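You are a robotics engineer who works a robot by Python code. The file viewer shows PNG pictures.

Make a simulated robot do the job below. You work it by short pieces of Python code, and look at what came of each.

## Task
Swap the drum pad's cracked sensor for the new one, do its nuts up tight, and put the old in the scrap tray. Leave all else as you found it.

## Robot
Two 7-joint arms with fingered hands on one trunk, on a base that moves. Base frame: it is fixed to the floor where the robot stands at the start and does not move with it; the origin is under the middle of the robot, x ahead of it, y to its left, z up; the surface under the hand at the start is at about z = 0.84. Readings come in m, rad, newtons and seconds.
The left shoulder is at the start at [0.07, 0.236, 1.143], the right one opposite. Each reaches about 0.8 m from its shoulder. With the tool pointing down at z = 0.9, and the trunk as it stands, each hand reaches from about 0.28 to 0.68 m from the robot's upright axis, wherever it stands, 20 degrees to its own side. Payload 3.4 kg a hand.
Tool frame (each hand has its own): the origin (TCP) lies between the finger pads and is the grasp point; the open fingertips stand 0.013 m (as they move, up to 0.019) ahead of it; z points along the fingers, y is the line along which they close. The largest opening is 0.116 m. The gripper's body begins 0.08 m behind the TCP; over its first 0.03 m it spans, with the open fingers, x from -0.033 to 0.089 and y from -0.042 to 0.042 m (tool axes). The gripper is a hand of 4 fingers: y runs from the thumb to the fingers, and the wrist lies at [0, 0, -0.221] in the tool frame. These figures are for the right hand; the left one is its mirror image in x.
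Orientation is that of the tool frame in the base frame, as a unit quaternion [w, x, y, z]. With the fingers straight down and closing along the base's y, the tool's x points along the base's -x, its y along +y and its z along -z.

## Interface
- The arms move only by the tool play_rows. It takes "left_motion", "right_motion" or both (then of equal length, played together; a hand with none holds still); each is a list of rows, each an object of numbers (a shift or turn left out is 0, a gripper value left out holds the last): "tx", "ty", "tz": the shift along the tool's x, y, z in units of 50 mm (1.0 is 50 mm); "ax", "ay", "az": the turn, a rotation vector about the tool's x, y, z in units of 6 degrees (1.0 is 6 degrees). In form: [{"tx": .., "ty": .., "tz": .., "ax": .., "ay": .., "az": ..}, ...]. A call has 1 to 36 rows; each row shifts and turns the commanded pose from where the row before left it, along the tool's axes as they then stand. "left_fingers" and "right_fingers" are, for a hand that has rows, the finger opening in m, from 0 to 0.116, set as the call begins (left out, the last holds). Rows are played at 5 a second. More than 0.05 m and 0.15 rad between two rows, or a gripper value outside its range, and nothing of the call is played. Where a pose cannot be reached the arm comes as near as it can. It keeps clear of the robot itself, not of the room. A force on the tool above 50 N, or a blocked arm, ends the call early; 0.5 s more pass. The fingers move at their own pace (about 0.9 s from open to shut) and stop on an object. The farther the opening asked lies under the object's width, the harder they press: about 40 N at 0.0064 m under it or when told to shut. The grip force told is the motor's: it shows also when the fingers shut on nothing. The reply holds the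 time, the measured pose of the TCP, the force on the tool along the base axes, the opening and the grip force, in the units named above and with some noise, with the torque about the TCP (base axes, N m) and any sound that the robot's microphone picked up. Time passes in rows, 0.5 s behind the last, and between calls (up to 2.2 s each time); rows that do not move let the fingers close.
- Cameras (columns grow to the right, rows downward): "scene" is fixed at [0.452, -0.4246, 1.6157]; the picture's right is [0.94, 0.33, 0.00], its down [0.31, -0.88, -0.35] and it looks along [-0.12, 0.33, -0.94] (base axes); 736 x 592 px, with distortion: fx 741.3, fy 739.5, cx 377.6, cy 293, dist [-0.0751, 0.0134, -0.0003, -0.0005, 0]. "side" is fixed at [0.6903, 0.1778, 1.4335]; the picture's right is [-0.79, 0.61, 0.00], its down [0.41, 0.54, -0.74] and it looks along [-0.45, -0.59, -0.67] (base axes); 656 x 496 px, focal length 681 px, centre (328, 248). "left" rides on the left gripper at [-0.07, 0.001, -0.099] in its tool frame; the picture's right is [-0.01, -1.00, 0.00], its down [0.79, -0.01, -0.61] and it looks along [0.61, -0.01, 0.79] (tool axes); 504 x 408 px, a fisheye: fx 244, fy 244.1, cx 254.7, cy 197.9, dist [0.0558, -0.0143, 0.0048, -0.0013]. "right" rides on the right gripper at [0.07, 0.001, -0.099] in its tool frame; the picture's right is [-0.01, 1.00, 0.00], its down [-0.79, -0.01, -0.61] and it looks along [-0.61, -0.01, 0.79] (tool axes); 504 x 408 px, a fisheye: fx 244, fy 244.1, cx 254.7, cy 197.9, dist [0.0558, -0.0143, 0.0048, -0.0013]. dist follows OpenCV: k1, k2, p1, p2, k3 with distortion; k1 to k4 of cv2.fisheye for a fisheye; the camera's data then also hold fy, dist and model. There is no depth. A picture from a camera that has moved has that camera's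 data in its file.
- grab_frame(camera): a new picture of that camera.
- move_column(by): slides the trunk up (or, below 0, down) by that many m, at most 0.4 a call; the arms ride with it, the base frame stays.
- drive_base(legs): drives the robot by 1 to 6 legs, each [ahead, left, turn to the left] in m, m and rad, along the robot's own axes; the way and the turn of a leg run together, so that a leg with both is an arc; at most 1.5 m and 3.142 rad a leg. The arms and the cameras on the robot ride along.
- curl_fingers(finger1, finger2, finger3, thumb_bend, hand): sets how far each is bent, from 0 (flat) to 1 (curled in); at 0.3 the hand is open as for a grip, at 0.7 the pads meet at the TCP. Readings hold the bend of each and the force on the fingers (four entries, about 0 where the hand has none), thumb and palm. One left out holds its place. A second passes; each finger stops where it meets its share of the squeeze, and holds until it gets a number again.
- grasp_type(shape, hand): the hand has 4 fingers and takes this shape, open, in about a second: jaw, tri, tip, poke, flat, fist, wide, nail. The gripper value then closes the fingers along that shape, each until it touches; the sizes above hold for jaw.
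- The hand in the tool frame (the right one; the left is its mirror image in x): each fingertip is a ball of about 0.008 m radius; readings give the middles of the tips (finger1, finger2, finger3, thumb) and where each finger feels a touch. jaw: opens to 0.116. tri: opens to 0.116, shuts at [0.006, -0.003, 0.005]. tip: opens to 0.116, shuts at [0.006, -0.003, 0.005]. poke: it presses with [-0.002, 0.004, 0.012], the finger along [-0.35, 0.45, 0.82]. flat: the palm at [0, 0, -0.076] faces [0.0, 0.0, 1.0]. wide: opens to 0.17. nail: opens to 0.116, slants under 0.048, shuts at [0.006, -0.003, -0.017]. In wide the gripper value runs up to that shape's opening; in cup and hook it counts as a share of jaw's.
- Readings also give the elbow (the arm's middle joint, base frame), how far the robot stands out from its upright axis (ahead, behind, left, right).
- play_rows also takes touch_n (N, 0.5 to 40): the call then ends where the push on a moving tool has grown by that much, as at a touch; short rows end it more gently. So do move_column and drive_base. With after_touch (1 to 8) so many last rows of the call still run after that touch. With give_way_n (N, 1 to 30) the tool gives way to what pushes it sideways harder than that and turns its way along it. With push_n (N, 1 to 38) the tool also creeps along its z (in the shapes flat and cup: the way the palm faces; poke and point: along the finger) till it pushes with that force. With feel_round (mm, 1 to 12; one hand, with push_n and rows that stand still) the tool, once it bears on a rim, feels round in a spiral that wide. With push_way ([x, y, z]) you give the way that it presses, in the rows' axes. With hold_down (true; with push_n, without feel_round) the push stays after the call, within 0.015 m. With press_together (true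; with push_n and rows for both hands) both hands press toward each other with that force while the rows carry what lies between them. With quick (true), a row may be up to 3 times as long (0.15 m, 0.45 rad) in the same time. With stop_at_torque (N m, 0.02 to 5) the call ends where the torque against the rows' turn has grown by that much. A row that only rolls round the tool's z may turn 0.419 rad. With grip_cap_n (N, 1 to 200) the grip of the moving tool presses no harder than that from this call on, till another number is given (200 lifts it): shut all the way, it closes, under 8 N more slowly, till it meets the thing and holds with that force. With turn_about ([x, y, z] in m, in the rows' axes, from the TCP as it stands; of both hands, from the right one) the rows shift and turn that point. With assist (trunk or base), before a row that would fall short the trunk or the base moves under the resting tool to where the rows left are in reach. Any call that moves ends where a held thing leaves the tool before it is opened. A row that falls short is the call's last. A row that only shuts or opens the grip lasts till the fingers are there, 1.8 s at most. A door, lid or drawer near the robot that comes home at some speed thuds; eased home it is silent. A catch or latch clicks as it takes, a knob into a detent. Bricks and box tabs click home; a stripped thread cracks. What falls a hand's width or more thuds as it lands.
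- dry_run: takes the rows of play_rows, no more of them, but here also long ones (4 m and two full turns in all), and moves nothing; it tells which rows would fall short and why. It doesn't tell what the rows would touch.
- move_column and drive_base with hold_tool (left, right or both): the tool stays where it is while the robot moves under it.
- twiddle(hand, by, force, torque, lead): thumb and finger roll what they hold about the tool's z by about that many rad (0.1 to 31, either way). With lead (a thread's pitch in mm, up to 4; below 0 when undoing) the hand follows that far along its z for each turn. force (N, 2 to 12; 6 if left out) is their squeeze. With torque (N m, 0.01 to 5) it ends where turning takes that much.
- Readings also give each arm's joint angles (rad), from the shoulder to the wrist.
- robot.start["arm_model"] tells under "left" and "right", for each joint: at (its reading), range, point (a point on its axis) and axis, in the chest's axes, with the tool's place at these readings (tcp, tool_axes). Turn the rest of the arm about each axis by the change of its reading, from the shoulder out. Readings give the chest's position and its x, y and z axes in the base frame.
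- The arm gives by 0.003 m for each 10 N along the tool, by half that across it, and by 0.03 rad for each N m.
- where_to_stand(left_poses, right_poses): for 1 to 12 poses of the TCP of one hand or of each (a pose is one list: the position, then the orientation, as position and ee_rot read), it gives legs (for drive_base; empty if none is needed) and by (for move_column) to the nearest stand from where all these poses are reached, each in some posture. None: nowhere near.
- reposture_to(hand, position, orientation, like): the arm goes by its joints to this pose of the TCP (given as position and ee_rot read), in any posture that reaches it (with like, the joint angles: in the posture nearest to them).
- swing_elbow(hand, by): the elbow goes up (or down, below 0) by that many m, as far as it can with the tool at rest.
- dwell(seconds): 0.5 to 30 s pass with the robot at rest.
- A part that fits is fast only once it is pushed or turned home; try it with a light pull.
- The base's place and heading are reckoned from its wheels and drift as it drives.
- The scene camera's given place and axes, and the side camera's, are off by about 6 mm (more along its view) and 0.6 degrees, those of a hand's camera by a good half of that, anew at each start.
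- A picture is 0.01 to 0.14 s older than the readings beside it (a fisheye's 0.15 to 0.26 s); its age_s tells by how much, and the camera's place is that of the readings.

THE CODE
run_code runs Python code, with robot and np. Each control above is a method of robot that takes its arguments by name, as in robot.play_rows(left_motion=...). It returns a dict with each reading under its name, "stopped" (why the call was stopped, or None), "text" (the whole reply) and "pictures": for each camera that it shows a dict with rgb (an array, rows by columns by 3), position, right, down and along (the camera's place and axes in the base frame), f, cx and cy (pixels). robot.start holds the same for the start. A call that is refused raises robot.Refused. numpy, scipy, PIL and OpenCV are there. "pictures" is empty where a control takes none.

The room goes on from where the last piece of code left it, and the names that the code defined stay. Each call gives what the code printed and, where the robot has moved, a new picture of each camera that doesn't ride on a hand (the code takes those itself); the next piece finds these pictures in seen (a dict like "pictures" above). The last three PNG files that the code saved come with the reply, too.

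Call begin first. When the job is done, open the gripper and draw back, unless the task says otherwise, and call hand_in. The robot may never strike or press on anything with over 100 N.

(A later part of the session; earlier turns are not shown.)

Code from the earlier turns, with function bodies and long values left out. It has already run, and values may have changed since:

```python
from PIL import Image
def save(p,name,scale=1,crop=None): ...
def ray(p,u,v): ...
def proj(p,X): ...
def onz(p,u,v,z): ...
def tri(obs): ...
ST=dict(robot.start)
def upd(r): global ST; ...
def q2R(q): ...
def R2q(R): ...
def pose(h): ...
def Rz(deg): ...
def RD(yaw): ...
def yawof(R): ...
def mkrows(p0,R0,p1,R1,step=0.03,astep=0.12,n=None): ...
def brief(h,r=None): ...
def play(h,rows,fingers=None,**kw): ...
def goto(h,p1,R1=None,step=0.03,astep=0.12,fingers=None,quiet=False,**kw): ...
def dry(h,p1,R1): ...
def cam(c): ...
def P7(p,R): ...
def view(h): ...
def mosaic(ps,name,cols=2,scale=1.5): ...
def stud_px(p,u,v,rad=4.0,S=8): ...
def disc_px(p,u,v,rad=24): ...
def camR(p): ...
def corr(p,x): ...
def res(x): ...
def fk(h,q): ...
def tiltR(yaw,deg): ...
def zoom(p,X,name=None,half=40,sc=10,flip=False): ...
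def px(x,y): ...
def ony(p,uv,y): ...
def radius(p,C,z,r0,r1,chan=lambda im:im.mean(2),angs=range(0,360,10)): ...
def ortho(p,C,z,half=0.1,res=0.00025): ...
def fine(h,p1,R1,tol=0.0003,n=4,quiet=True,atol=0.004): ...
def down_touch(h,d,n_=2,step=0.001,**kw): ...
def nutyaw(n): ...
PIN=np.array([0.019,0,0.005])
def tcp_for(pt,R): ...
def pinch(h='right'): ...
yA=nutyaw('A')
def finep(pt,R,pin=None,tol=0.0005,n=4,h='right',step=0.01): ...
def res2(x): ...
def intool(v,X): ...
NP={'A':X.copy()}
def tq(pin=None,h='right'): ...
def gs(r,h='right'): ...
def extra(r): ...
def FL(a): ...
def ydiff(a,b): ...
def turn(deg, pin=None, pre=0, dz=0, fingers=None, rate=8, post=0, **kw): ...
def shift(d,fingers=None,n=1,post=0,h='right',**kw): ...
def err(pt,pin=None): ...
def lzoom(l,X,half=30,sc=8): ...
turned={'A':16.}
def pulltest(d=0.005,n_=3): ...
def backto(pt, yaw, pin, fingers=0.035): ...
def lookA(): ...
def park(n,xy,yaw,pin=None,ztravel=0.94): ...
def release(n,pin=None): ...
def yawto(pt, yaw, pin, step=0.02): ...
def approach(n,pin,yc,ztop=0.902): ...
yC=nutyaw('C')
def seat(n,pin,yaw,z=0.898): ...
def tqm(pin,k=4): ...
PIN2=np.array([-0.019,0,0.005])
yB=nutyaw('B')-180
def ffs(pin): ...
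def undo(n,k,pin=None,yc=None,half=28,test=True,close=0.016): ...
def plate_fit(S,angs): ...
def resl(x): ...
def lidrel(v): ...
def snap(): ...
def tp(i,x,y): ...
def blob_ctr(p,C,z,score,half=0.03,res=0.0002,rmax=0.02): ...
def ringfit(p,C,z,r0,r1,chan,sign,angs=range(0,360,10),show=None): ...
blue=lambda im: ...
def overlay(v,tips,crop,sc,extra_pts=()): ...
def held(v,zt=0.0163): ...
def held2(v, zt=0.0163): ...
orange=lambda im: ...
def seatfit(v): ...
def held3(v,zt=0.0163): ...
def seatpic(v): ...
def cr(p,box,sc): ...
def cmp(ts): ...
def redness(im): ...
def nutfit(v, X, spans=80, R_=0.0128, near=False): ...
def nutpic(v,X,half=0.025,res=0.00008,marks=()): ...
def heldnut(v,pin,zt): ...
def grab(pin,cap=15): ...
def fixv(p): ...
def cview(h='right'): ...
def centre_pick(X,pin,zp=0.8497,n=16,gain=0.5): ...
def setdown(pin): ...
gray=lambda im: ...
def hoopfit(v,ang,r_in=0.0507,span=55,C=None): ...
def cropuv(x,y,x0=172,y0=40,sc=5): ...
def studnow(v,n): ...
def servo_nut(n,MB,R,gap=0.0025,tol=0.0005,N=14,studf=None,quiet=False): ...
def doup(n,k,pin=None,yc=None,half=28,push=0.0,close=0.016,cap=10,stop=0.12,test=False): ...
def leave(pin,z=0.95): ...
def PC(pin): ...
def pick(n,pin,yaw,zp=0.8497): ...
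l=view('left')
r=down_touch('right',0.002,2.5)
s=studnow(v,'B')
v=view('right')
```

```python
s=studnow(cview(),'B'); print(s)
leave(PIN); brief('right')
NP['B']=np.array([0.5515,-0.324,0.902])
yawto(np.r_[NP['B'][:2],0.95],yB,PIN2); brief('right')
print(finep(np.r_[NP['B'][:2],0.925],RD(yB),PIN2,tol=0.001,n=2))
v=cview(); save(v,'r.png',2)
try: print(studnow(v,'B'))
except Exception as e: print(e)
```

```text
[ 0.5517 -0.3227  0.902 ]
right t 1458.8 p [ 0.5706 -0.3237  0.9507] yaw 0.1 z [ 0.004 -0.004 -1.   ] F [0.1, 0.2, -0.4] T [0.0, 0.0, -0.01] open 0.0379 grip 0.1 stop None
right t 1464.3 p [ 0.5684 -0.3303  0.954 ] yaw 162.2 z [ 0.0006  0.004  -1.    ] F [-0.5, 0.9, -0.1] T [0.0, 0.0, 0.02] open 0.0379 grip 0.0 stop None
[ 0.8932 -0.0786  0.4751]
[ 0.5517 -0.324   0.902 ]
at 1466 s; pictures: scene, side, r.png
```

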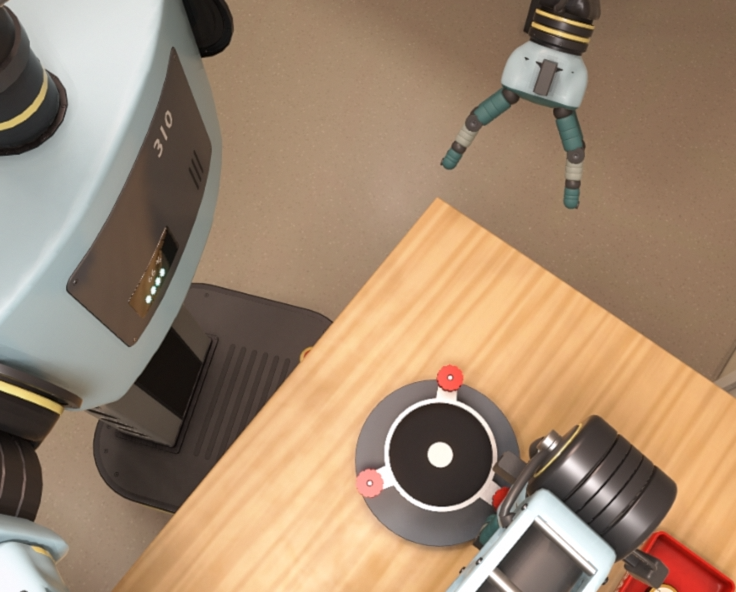

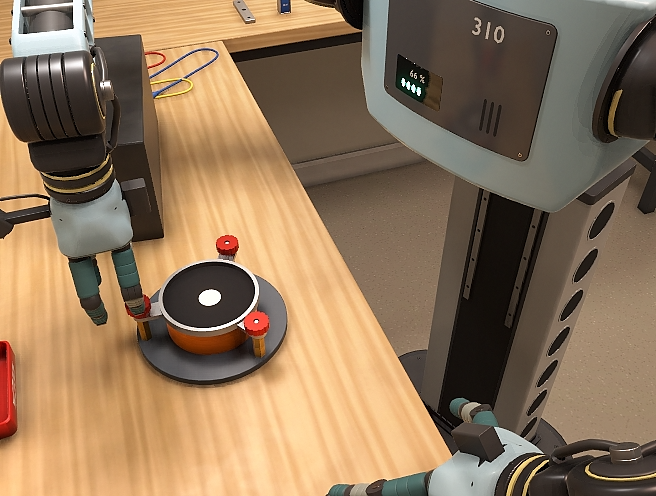

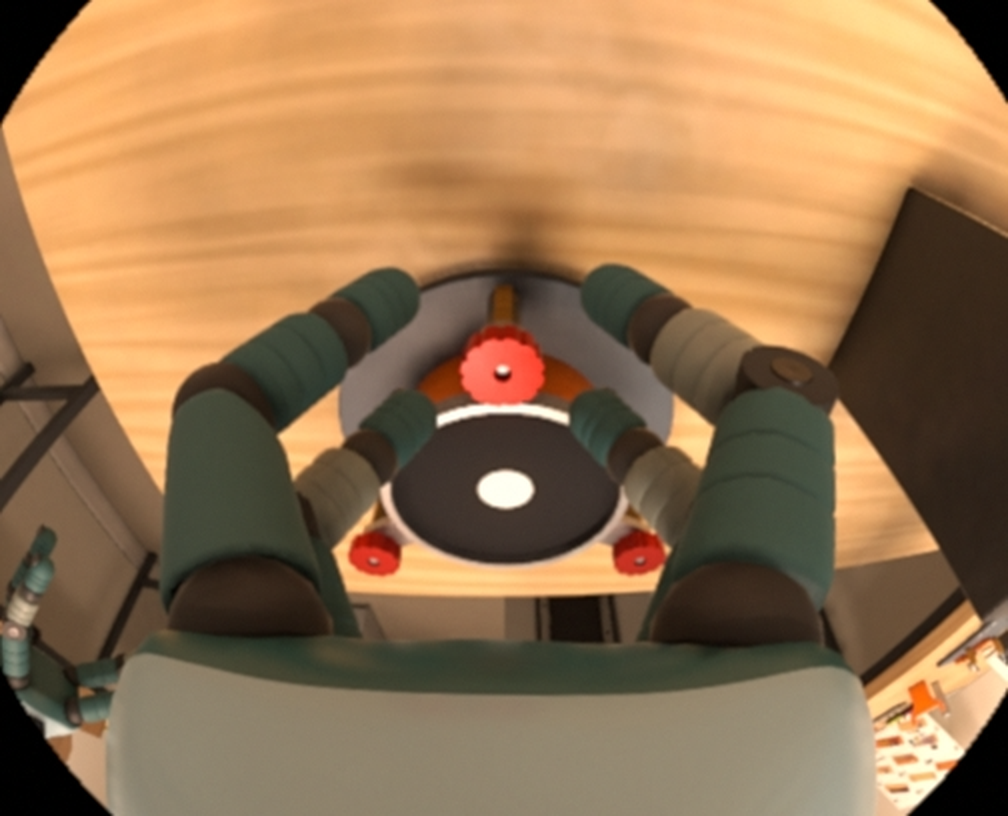

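```python
NP['B']=np.array([0.5518,-0.324,0.902])
print(seat('B',PIN2,yB+28,z=0.9012)); brief('right')
turned['B']=1170.
print(doup('B',2,PIN2,yB,push=0.0007,close=0.015))
print(doup('B',1,PIN2,yB,push=0.0005,close=0.015,test=True))
v=cview(); save(v,'r.png',2)
```

```text
[-0.0057  0.0686  0.4   ]
right t 1470.6 p [ 0.5705 -0.3206  0.9066] yaw -169.9 z [ 0.  0. -1.] F [0.3, 0.4, -0.6] T [-0.02, -0.02, -0.01] open 0.0379 grip 0.1 stop None
1114 got 56 e [-0.1  0.1  0.3] tq 0.01 F [-0.6, 1.2, 0.5] f (7.6, 8.1) x [-0.0191, -0.0189]
1058 got 56 e [-0.3  1.   1.3] tq 0.04 F [1.0, 1.2, 1.0] f (8.8, 9.7) x [-0.0192, -0.0181]
None
1002 got 56 e [-0.6 -0.7  0.8] tq 0.06 F [0.2, 1.1, 0.2] f (7.7, 8.7) x [-0.0186, -0.0183] free False 0.2
None
at 1491 s; pictures: scene, side, r.png
```

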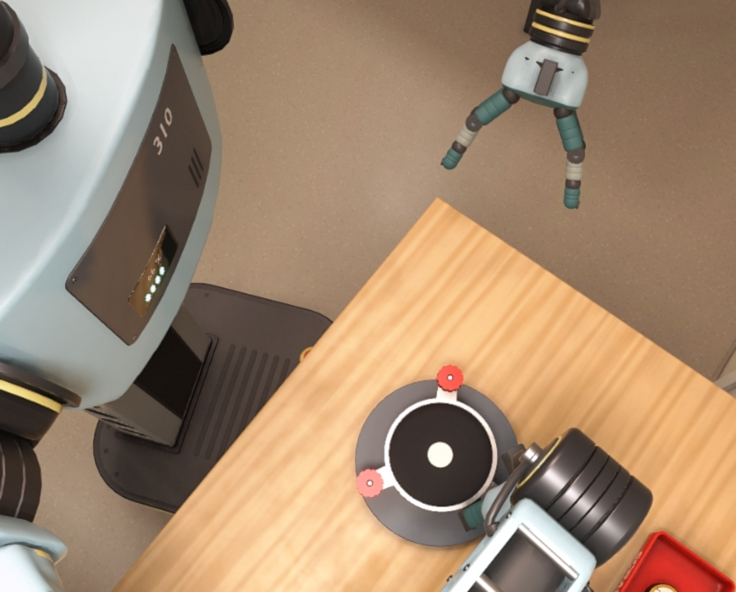

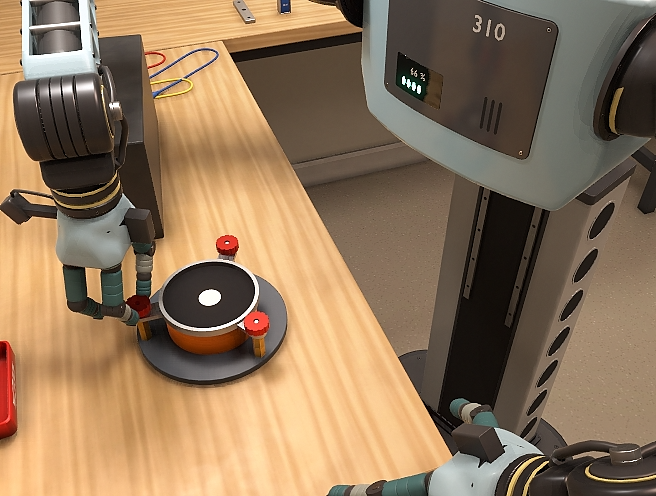

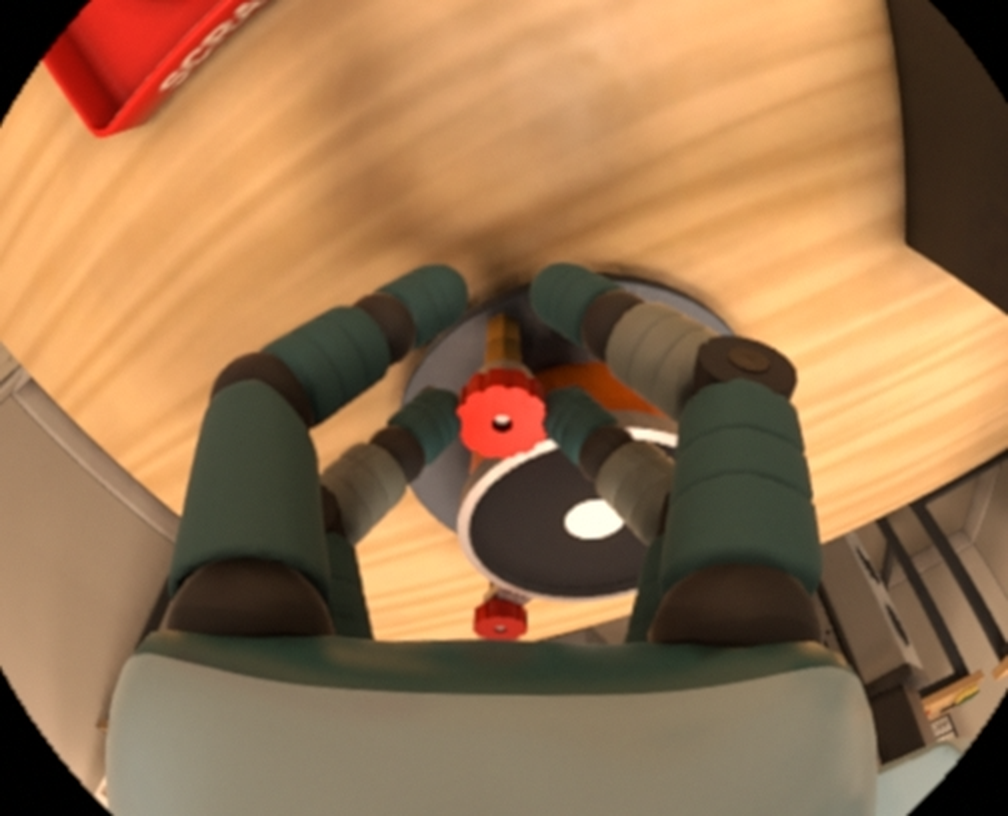

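```python
print(doup('B',8,PIN2,yB,close=0.015))
print(studnow(cview(),'B'))
```

```text
946 got 56 e [0.5 0.2 0.7] tq 0.02 F [1.9, -0.5, -1.0] f (8.7, 9.1) x [-0.0192, -0.018]
889 got 56 e [1.1 0.3 0.9] tq 0.00 F [2.5, -1.6, 0.1] f (9.6, 9.2) x [-0.0187, -0.0203]
833 got 56 e [ 0.8 -0.7 -0.3] tq 0.04 F [-0.9, -1.7, -1.5] f (9.7, 8.0) x [-0.0178, -0.0186]
778 got 56 e [-0.   0.6  0.2] tq 0.03 F [1.4, 0.7, 0.3] f (8.0, 10.1) x [-0.0192, -0.0173]
722 got 56 e [-0.5 -1.3  0.8] tq 0.03 F [-0.2, 0.6, -0.5] f (9.2, 9.3) x [-0.0192, -0.0184]
665 got 56 e [ 1.  -0.1 -1.2] tq 0.06 F [0.8, -1.1, -1.2] f (10.1, 8.8) x [-0.0186, -0.0183]
609 got 56 e [-0.   0.6 -0.8] tq 0.00 F [1.4, -1.4, -0.9] f (8.4, 8.3) x [-0.0204, -0.0188]
553 got 56 e [-0.1  1.   0.7] tq 0.01 F [1.3, -1.7, -1.3] f (8.7, 8.3) x [-0.0172, -0.0188]
None
[ 0.5509 -0.325   0.902 ]
at 1553 s; pictures: scene, side
```

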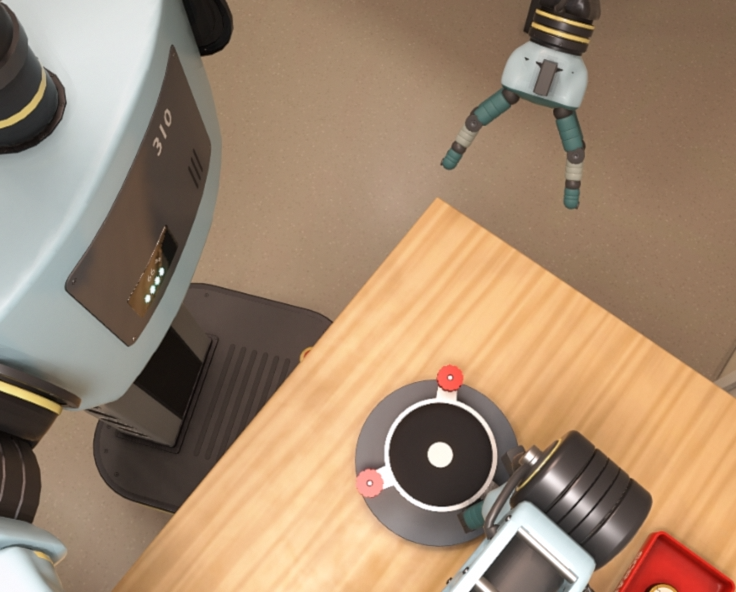

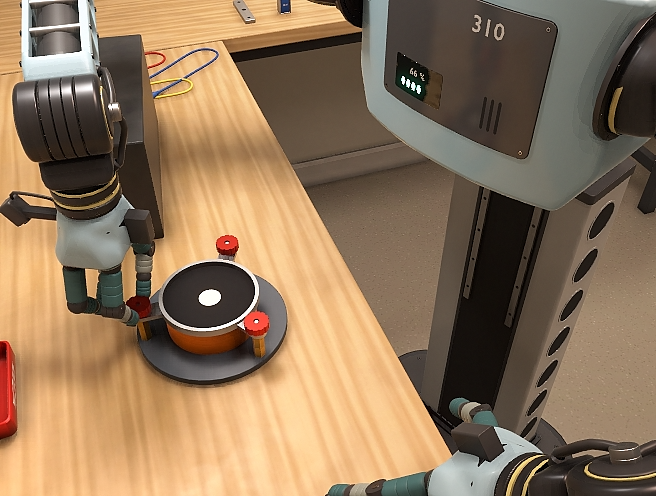

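```python
NP['B']=np.array([0.5522,-0.3244,0.902])
print(doup('B',7,PIN2,yB,close=0.015))
v=cview(); print(studnow(v,'B')); save(v,'r.png',4,(170,120,330,270))
print(r['text'] if isinstance(r,dict) else r)
```

```text
497 got 56 e [1.1 0.4 1.3] tq 0.04 F [0.2, -0.4, 0.5] f (9.2, 8.5) x [-0.0186, -0.0187]
441 got 56 e [ 1.3 -1.4  0.4] tq 0.04 F [-1.2, -0.2, -1.8] f (8.8, 8.2) x [-0.0189, -0.0176]
385 got 56 e [ 0.7 -0.5 -0.1] tq 0.01 F [-1.1, -2.0, 1.0] f (10.3, 8.0) x [-0.0201, -0.0192]
329 got 56 e [ 0.3 -0.3  0.9] tq 0.03 F [-0.1, -1.2, 0.2] f (9.8, 8.3) x [-0.0199, -0.0195]
273 got 56 e [ 0.2  1.1 -0.4] tq 0.06 F [0.7, -1.0, -0.9] f (8.6, 8.4) x [-0.0187, -0.0191]
217 got 56 e [1.1 0.6 0.2] tq 0.01 F [-1.3, 0.1, 0.4] f (9.7, 9.4) x [-0.019, -0.0181]
160 got 56 e [-0.8 -0.5  0. ] tq 0.02 F [-1.8, 1.0, -1.7] f (8.5, 8.1) x [-0.0196, -0.0177]
None
[ 0.5521 -0.3256  0.902 ]
time_s: 1452.8
left_position: [0.4604, -0.0011, 0.9216]
left_ee_rot: [-0.269, -0.653, 0.655, -0.269]
left_force: [-0.4, -0.4, 0.5]
left_torque: [-0.01, -0.01, -0.01]
left_opening: 0.1157
left_grasp_force: 0.1
left_shape: jaw
left_bend: [0.3, 0.3, 0.3, 0.3]
left_finger forces: [0.1, 0.1, 0.0, 0.0, 0.0, 0.0]
left_fingertips: [[-0.0192, 0.0655, 0.0038], [0.0189, 0.0656, 0.0049], [0.0194, -0.0659, 0.0053], [-0.0189, -0.0674, 0.0045]]
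left_joint angles: [1.044, 1.429, -1.204, 2.007, -0.953, 1.157, 0.274]
left_elbow: [0.1777, 0.2669, 1.1163]
right_position: [0.5692, -0.3252, 0.9064]
right_ee_rot: [0.002, -0.002, 1.0, -0.002]
right_force: [0.3, -1.3, 1.6]
right_torque: [-0.02, 0.02, 0.0]
right_opening: 0.0178
right_grasp_force: 10.0
right_shape: tip
right_bend: [0.63, 0.71, 0.72, 0.63]
right_finger forces: [9.3, 0.0, 0.1, 0.0, 10.7, 0.0]
right_fingertips: [[0.0192, 0.0179, 0.0038], [-0.0181, 0.0073, 0.001], [-0.0188, -0.006, 0.0011], [0.0181, -0.0179, 0.0055]]
right_touch: [[0.0196, 0.0134, 0.004], -, -, [0.0178, -0.0132, 0.0046]]
right_joint angles: [1.993, 0.543, -2.121, 1.752, -1.262, 1.208, 2.707]
right_elbow: [0.42, -0.5734, 1.2272]
right joints allow a turn about the tool's z of: [0.524, -5.76]
trunk travel left (down, up): [-0.647, 0.293]
robot x, y, heading: [0.0902, -0.2423, 0.085]
stands out: [0.519, 0.263, 0.569, 0.43]
chest position: [0.094, -0.2423, 1.1411]
chest axes: [[0.9963, 0.0857, -0.0023], [-0.0857, 0.9963, -0.0006], [0.0023, 0.0008, 1.0]]
stopped in row 3 (right hand): the force on the tool changed by as much as was asked; the commanded pose now lies on the row's line, as far along as the tool got
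at 1603 s; pictures: scene, side, r.png
```

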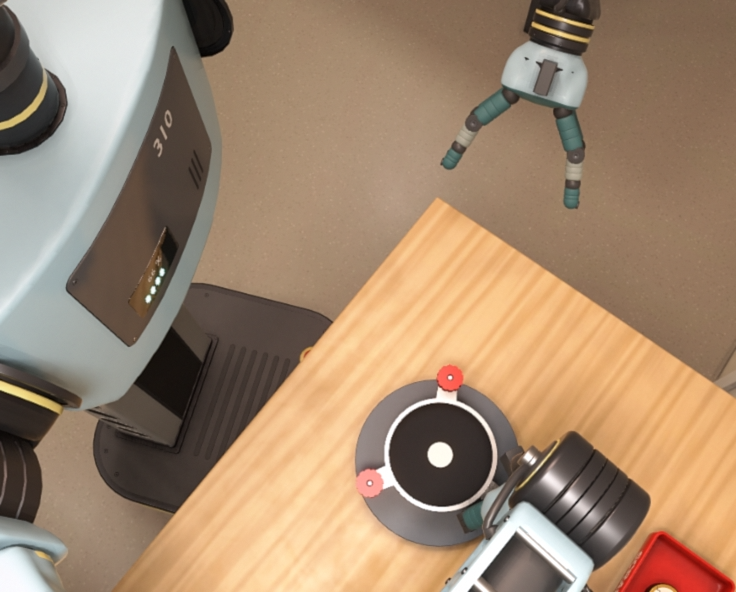

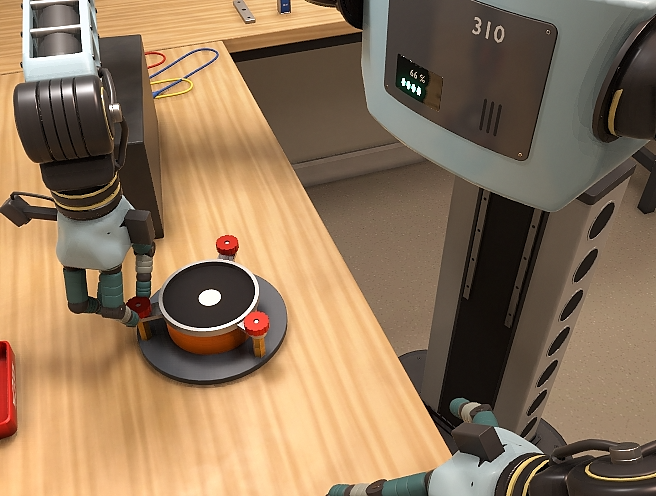

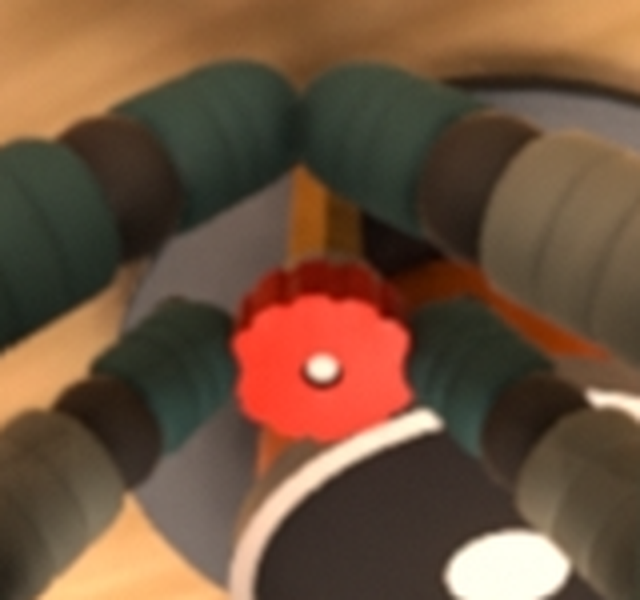

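```python
NP['B']=np.array([0.5519,-0.3245,0.902])
ims=[]
for i in range(4):
    st=doup('B',1,PIN2,yB,close=0.015,stop=0.10)
    print('  mean tq %.3f'%tqm(PIN2,3), st)
    v=view('right'); ims.append(np.array(Image.fromarray(v['rgb']).crop((200,160,300,260)).resize((400,400),Image.LANCZOS)))
    if st: break
Image.fromarray(np.hstack(ims)).save('r.png')
```

```text
104 got 56 e [ 0.4  0.2 -0.7] tq 0.06 F [1.3, 0.8, 0.1] f (7.9, 9.5) x [-0.0186, -0.0191]
  mean tq 0.048 None
49 got 56 e [ 0.3 -0.2  0.4] tq -0.02 F [0.1, -1.3, 0.3] f (7.9, 8.5) x [-0.0181, -0.0187]
  mean tq -0.004 None
  >> stopped in row 10 (right hand): the torque grew by the amount asked; the commanded pose is now the measured one
-7 got 56 e [-0.5 -0.3  0. ] tq 0.10 F [0.5, -0.8, 1.6] f (10.3, 10.1) x [-0.0191, -0.0175]
  mean tq 0.119 stopped in row 10 (right hand): the torque grew by the amount asked; the commanded pose is now the measured one
at 1629 s; pictures: scene, side, r.png
```

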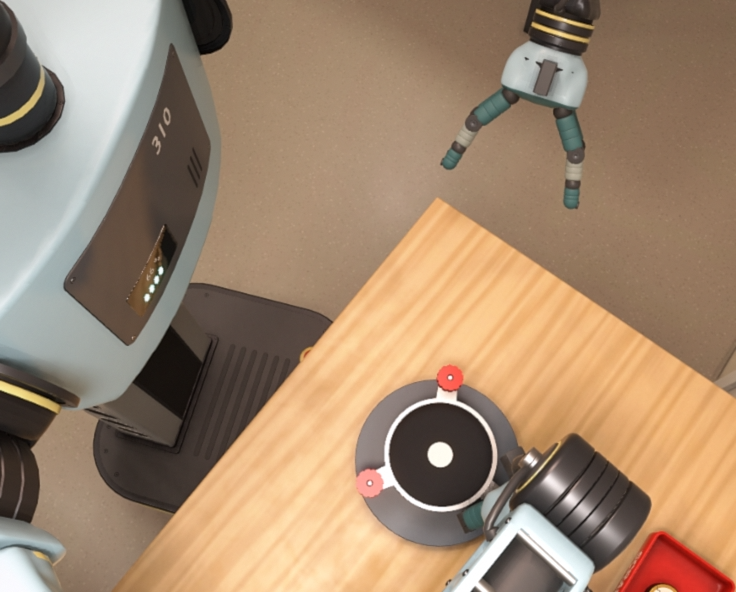

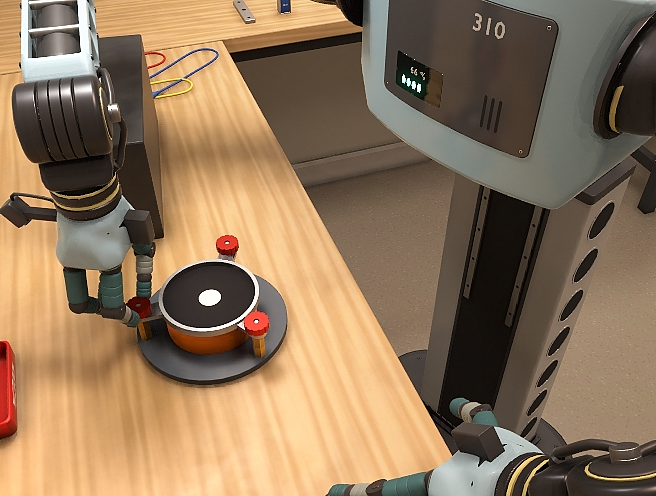

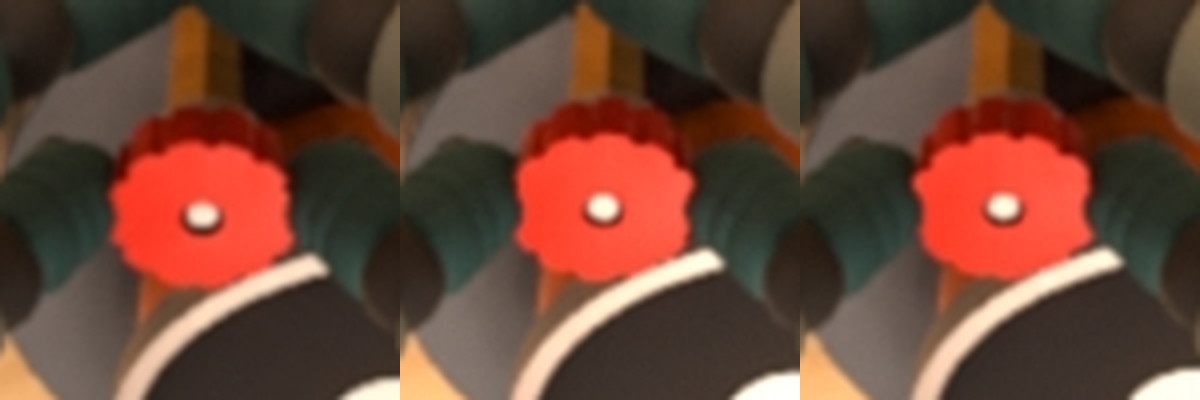

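```python
leave(PIN2)
print(yC,yA,yB)
yawto(np.r_[NP['C'][:2],0.95],yC,PIN); brief('right')
print(finep(np.r_[NP['C'][:2],0.92],RD(yC),PIN,tol=0.001,n=2))
v=cview(); s=studnow(v,'C'); print(s,NP['C']); save(v,'r.png',2)
```

```text
222.0219286351253 101.98792961961374 161.97274890912428
right t 1635.6 p [ 0.4135 -0.3644  0.9529] yaw -137.4 z [ 0.0063  0.0003 -1.    ] F [-0.6, -0.2, -0.2] T [0.02, -0.01, 0.01] open 0.0382 grip 0.1 stop None
[0.5113 0.052  1.0218]
[ 0.4279 -0.3502  0.902 ] [ 0.4277 -0.3512  0.902 ]
at 1638 s; pictures: scene, side, r.png
```

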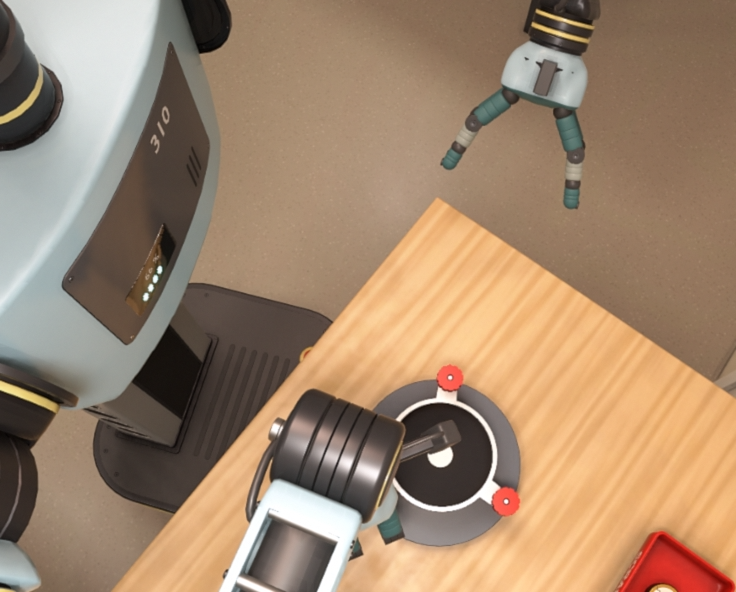

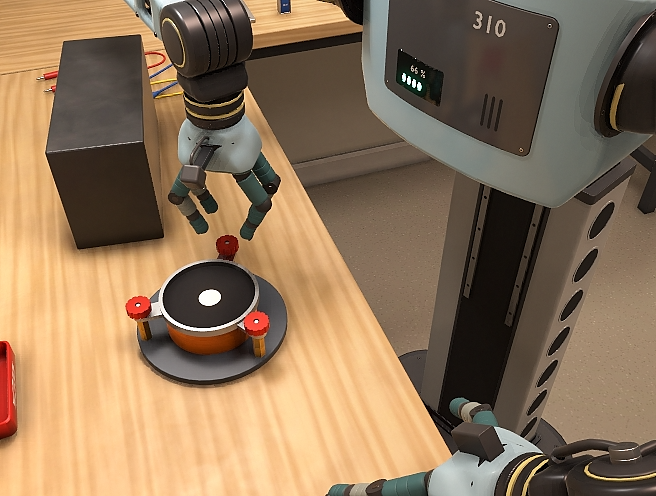

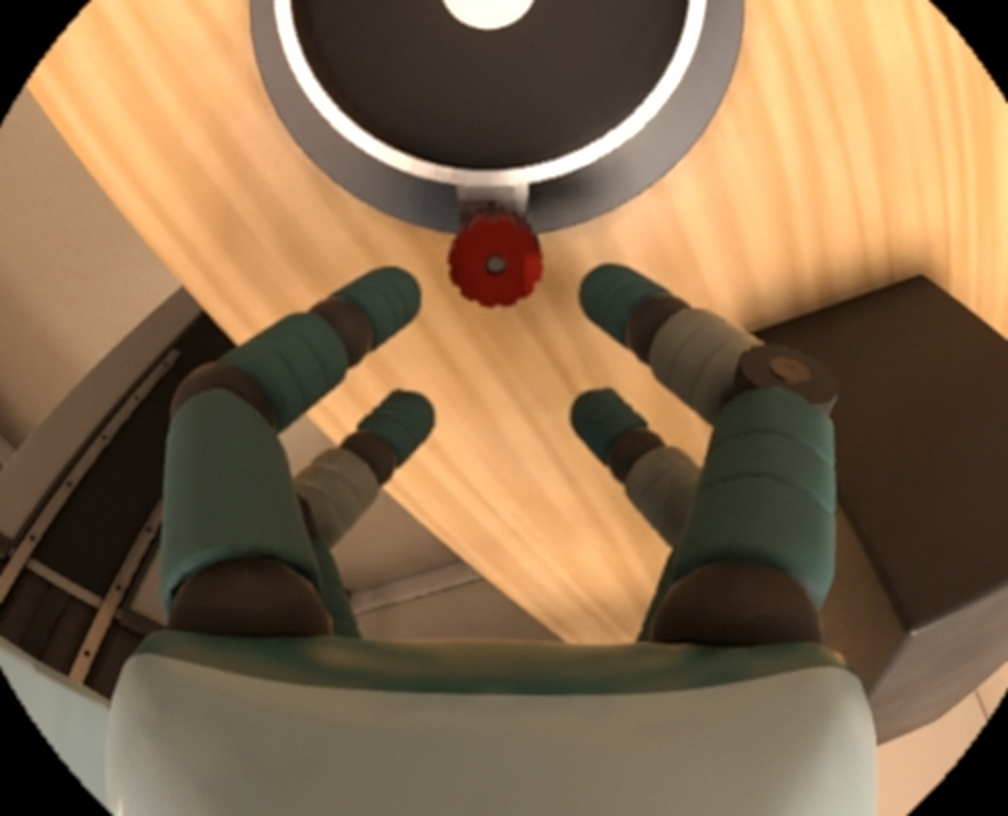

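```python
NP['C']=np.array([0.4278,-0.3507,0.902])
print(seat('C',PIN,yC+28,z=0.8984))
ims=[]
for i in range(5):
    st=doup('C',1,PIN,yC,close=0.016,stop=0.10)
    print('  mean tq %.3f'%tqm(PIN,3), st)
    v=view('right'); ims.append(np.array(Image.fromarray(v['rgb']).crop((200,100,300,200)).resize((300,300),Image.LANCZOS)))
    if st: break
Image.fromarray(np.hstack(ims)).save('r.png')
```

```text
[0.3523 0.531  0.5877]
79 got 56 e [-0.7 -1.   0.8] tq 0.03 F [-2.5, 1.2, -0.3] f (7.9, 9.4) x [0.019, 0.0182]
  mean tq 0.016 None
23 got 56 e [-0.9 -1.2 -0.1] tq 0.01 F [-2.9, 1.7, -0.6] f (8.5, 10.9) x [0.0187, 0.0182]
  mean tq 0.031 None
-33 got 56 e [0.7 0.3 1.1] tq 0.05 F [0.2, 0.4, 0.8] f (9.9, 9.6) x [0.018, 0.0184]
  mean tq 0.071 None
  >> stopped in row 4 (right hand): the torque grew by the amount asked; the commanded pose is now the measured one
-36 got 3 e [0.2 0.2 0.3] tq 0.04 F [-2.0, 1.2, -0.2] f (7.8, 9.8) x [0.0189, 0.0187]
  mean tq 0.028 stopped in row 4 (right hand): the torque grew by the amount asked; the commanded pose is now the measured one
at 1676 s; pictures: scene, side, r.png
```

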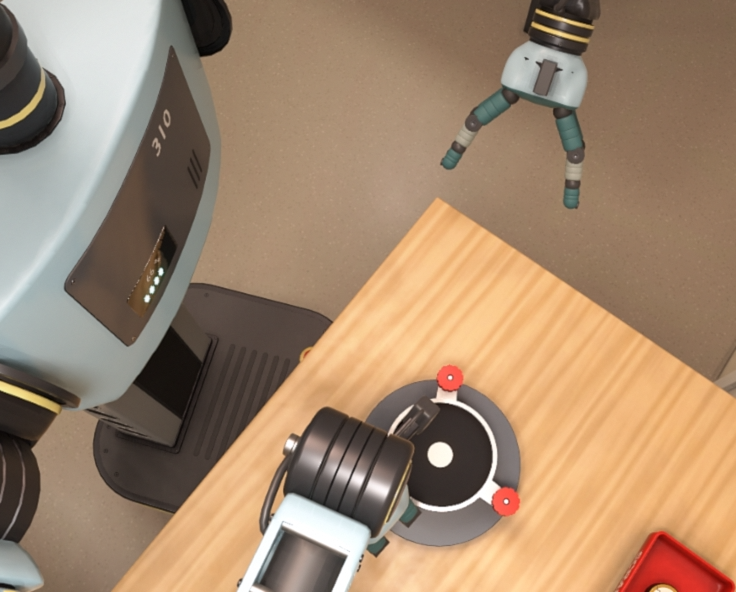

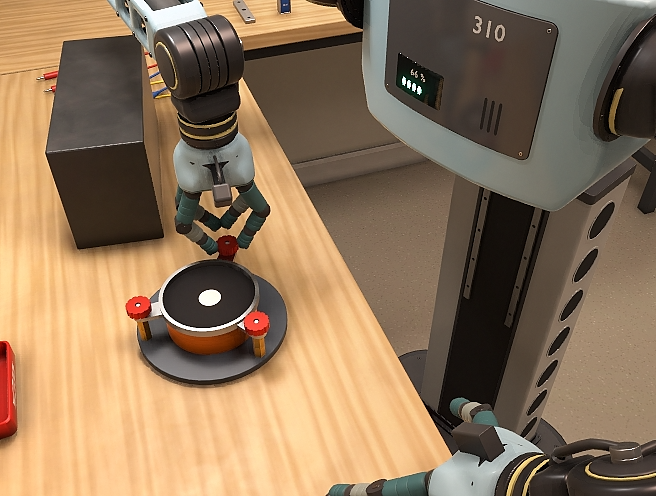

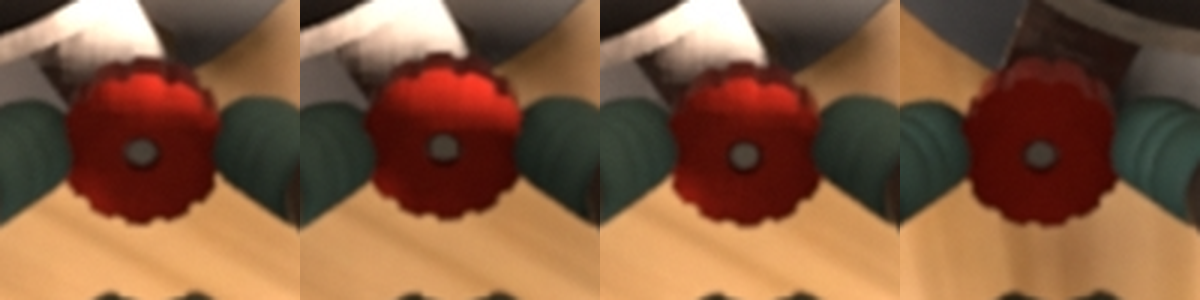

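```python
def creep(n,pin,k,deg=3,lim=0.14,**kw):
    out=[]
    for i in range(k):
        y0=yawof(pose('right')[1])
        r=turn(-deg,pin,post=3,**kw)
        got=-ydiff(yawof(pose('right')[1]),y0); turned[n]-=got
        t=tq(pin); print('%.0f got %.1f tq %.3f F %s f %s'%(turned[n],got,t,ST['right_force'],ffs(pin)), [x for x in (r.get('right_touch') or []) if x])
        if r['stopped'] or t>lim: break
    return r
r=creep('C',PIN,8)
```

```text
-39 got 3.0 tq 0.077 F [-1.5, 0.9, -0.3] f (8.9, 10.3) [[0.0181, 0.0124, 0.0035], [0.0178, -0.0143, 0.004]]
-42 got 3.1 tq 0.049 F [-1.0, 1.6, 0.2] f (8.6, 8.9) [[0.0164, 0.0128, 0.0043], [0.017, -0.0135, 0.0036]]
-45 got 2.9 tq 0.020 F [0.2, 2.3, -0.3] f (9.2, 8.8) [[0.0174, 0.0119, 0.0041], [0.0159, -0.0141, 0.0046]]
-48 got 3.1 tq 0.056 F [0.1, 3.3, 0.0] f (9.5, 9.4) [[0.0179, 0.0125, 0.0047], [0.0169, -0.0142, 0.0031]]
-51 got 2.9 tq 0.097 F [0.4, 1.6, 0.5] f (9.5, 9.1) [[0.0177, 0.0121, 0.0043], [0.0178, -0.0136, 0.0044]]
-54 got 3.2 tq 0.016 F [0.3, 2.3, -0.4] f (8.5, 9.7) [[0.0193, 0.0106, 0.0039], [0.0179, -0.0132, 0.0042]]
-57 got 2.9 tq 0.049 F [0.6, 0.7, 0.5] f (9.0, 9.2) [[0.0188, 0.011, 0.004], [0.0181, -0.0137, 0.0043]]
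-60 got 3.1 tq 0.090 F [-0.2, -0.2, 0.0] f (9.4, 9.6) [[0.0177, 0.0117, 0.0036], [0.0186, -0.0143, 0.004]]
at 1684 s; pictures: scene, side
```

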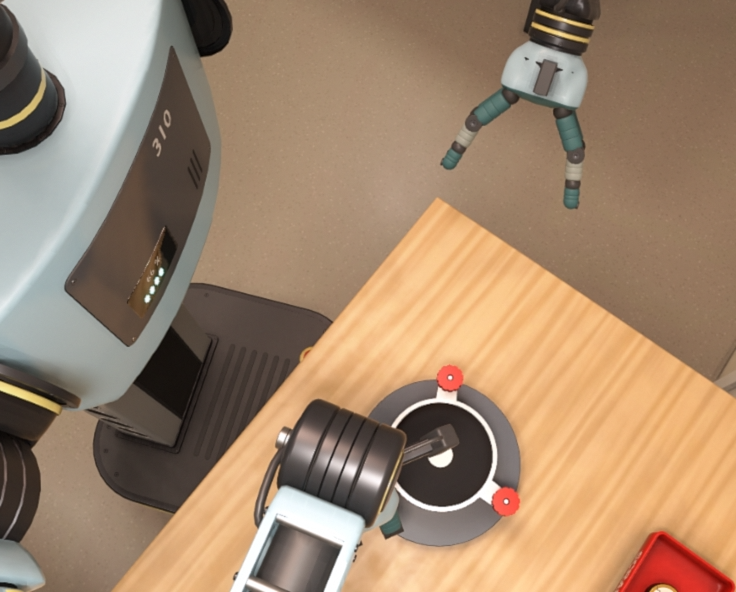

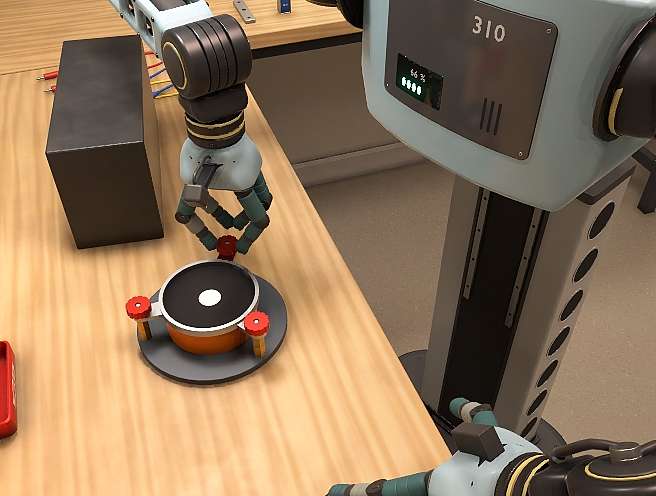

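```python
def lobes(v,n,spans=58,N=12,z=0.903,show=False):
    X,_,_=nutfit(v,np.r_[NP[n][:2],z],spans=spans)
    w=X[:2]-v['position'][:2]; y=np.degrees(np.arctan2(w[1],w[0]))
    an=[y+a for a in np.arange(-spans,spans+0.1,1.0)]
    rs,pr=radius(v,X,X[2],0.009,0.017,redness,an)
    m=(rs>0.0112)&(rs<0.0142); s=pr[:,m].mean(1); a=np.radians(an); u=a-a.mean()
    A=np.c_[np.cos(N*a),np.sin(N*a),np.ones_like(a),u,u**2,u**3]
    c,*_=np.linalg.lstsq(A,s,rcond=None); res=(s-A@c).std()
    return (np.degrees(np.arctan2(c[1],c[0]))/N)%(360/N), np.hypot(c[0],c[1])/res, X
v=cview()
for N in (10,11,12,13,14,16): print(N,lobes(v,'C',N=N))
Image.fromarray(nutpic(v,lobes(v,'C')[2])).save('r.png')
```

```text
10 (np.float64(12.341734489487246), np.float64(0.19289436242676997), array([ 0.4286, -0.35  ,  0.903 ]))
11 (np.float64(29.003656680225333), np.float64(0.7590065377188222), array([ 0.4286, -0.35  ,  0.903 ]))
12 (np.float64(14.565148175675512), np.float64(2.1240452036716184), array([ 0.4286, -0.35  ,  0.903 ]))
13 (np.float64(2.4779016890446166), np.float64(4.123991319493386), array([ 0.4286, -0.35  ,  0.903 ]))
14 (np.float64(17.83854553051963), np.float64(1.8285744687200558), array([ 0.4286, -0.35  ,  0.903 ]))
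16 (np.float64(19.06362809862861), np.float64(0.09027758670012932), array([ 0.4286, -0.35  ,  0.903 ]))
at 1685 s; pictures: scene, side, r.png
```

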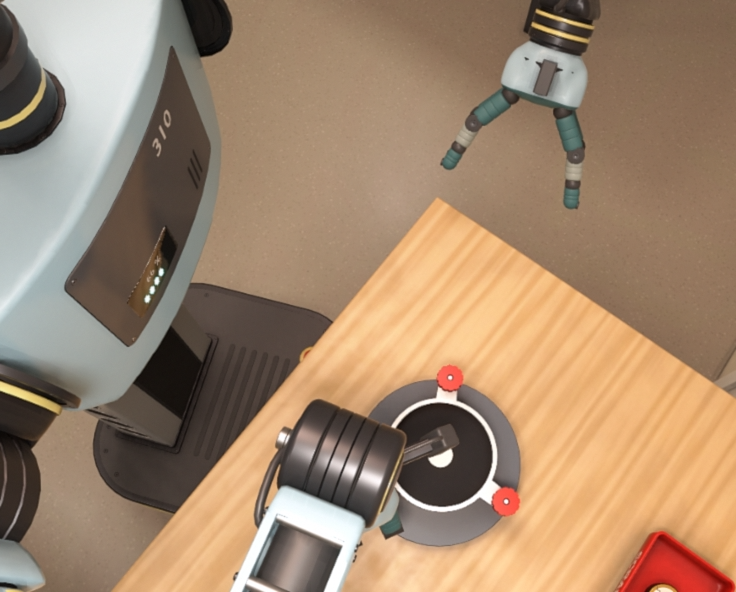

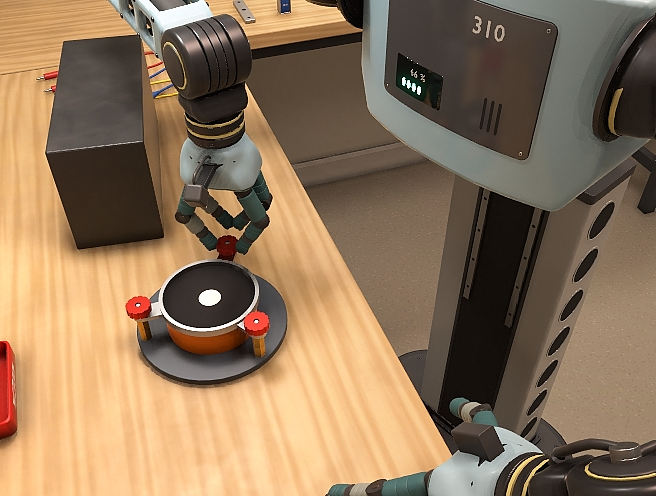

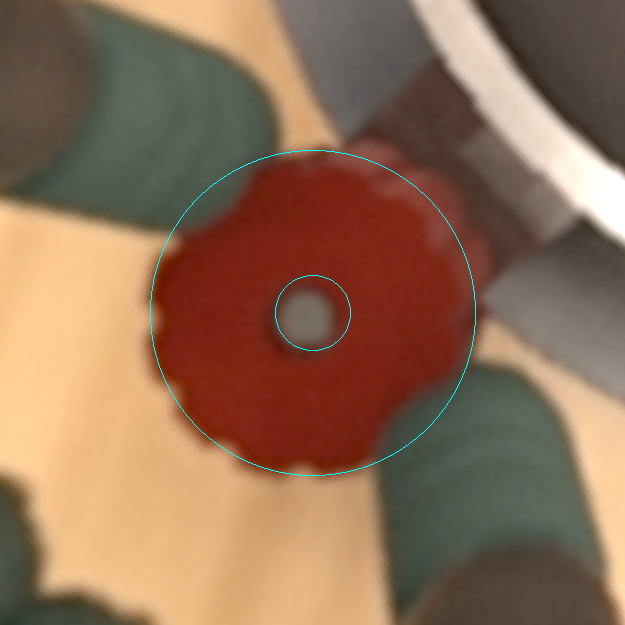

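```python
def creep2(n,pin,k,deg=6,lim=0.14,z=0.903,**kw):
    ph=lobes(cview(),n,z=z)[0]
    for i in range(k):
        y0=yawof(pose('right')[1])
        r=turn(-deg,pin,post=2,**kw); t0=tq(pin)
        got=-ydiff(yawof(pose('right')[1]),y0); turned[n]-=got
        t=tqm(pin,3); p2,q,X=lobes(cview(),n,z=z); d=-((p2-ph+15)%30-15); ph=p2
        print('%.0f yaw %.0f hand %.1f nut %.1f (q %.1f) tq %.3f %.3f F %s f %s'%(turned[n],yawof(pose('right')[1])%360,got,d,q,t0,t,ST['right_force'],ffs(pin)))
        if r['stopped'] or t>lim: break
    return r
r=creep2('C',PIN,4)
```

```text
-66 yaw 217 hand 6.1 nut 3.9 (q 3.0) tq 0.105 0.112 F [0.3, -0.5, 0.5] f (9.8, 9.5)
-72 yaw 211 hand 5.6 nut 4.7 (q 2.4) tq 0.149 0.109 F [0.5, -1.3, 0.0] f (10.1, 10.1)
-78 yaw 205 hand 6.4 nut 3.8 (q 3.1) tq 0.087 0.096 F [2.0, -0.5, 0.3] f (10.4, 8.4)
-84 yaw 199 hand 5.9 nut -0.1 (q 2.4) tq 0.059 0.059 F [4.3, 0.8, 0.5] f (10.6, 8.0)
at 1696 s; pictures: scene, side
```

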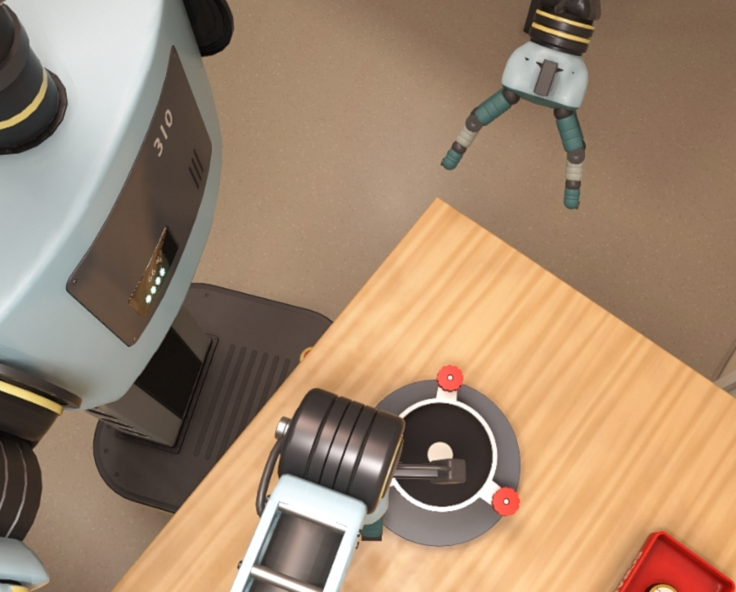

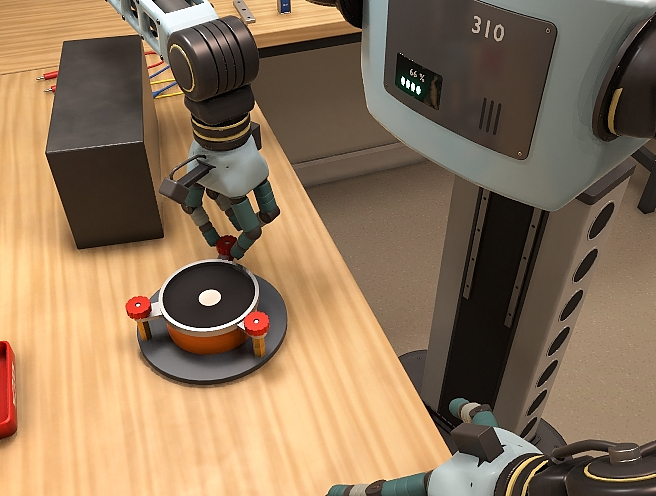

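```python
leave(PIN)
yawto(np.r_[NP['A'][:2],0.95],yA,PIN); brief('right')
print(finep(np.r_[NP['A'][:2],0.92],RD(yA),PIN,tol=0.001,n=2))
v=cview(); s=studnow(v,'A'); print(s,NP['A'],lobes(v,'A')); save(v,'r.png',2)
```

```text
right t 1704.8 p [ 0.463  -0.2088  0.9555] yaw 101.8 z [ 0.0025  0.0031 -1.    ] F [-0.5, 0.6, 0.5] T [0.01, 0.01, 0.0] open 0.0378 grip 0.0 stop None
[-1.2081  0.4953  0.2425]
[ 0.4645 -0.2284  0.902 ] [ 0.4658 -0.229   0.902 ] (np.float64(20.531982307504265), np.float64(3.1762994966812355), array([ 0.4649, -0.2295,  0.903 ]))
at 1707 s; pictures: scene, side, r.png
```

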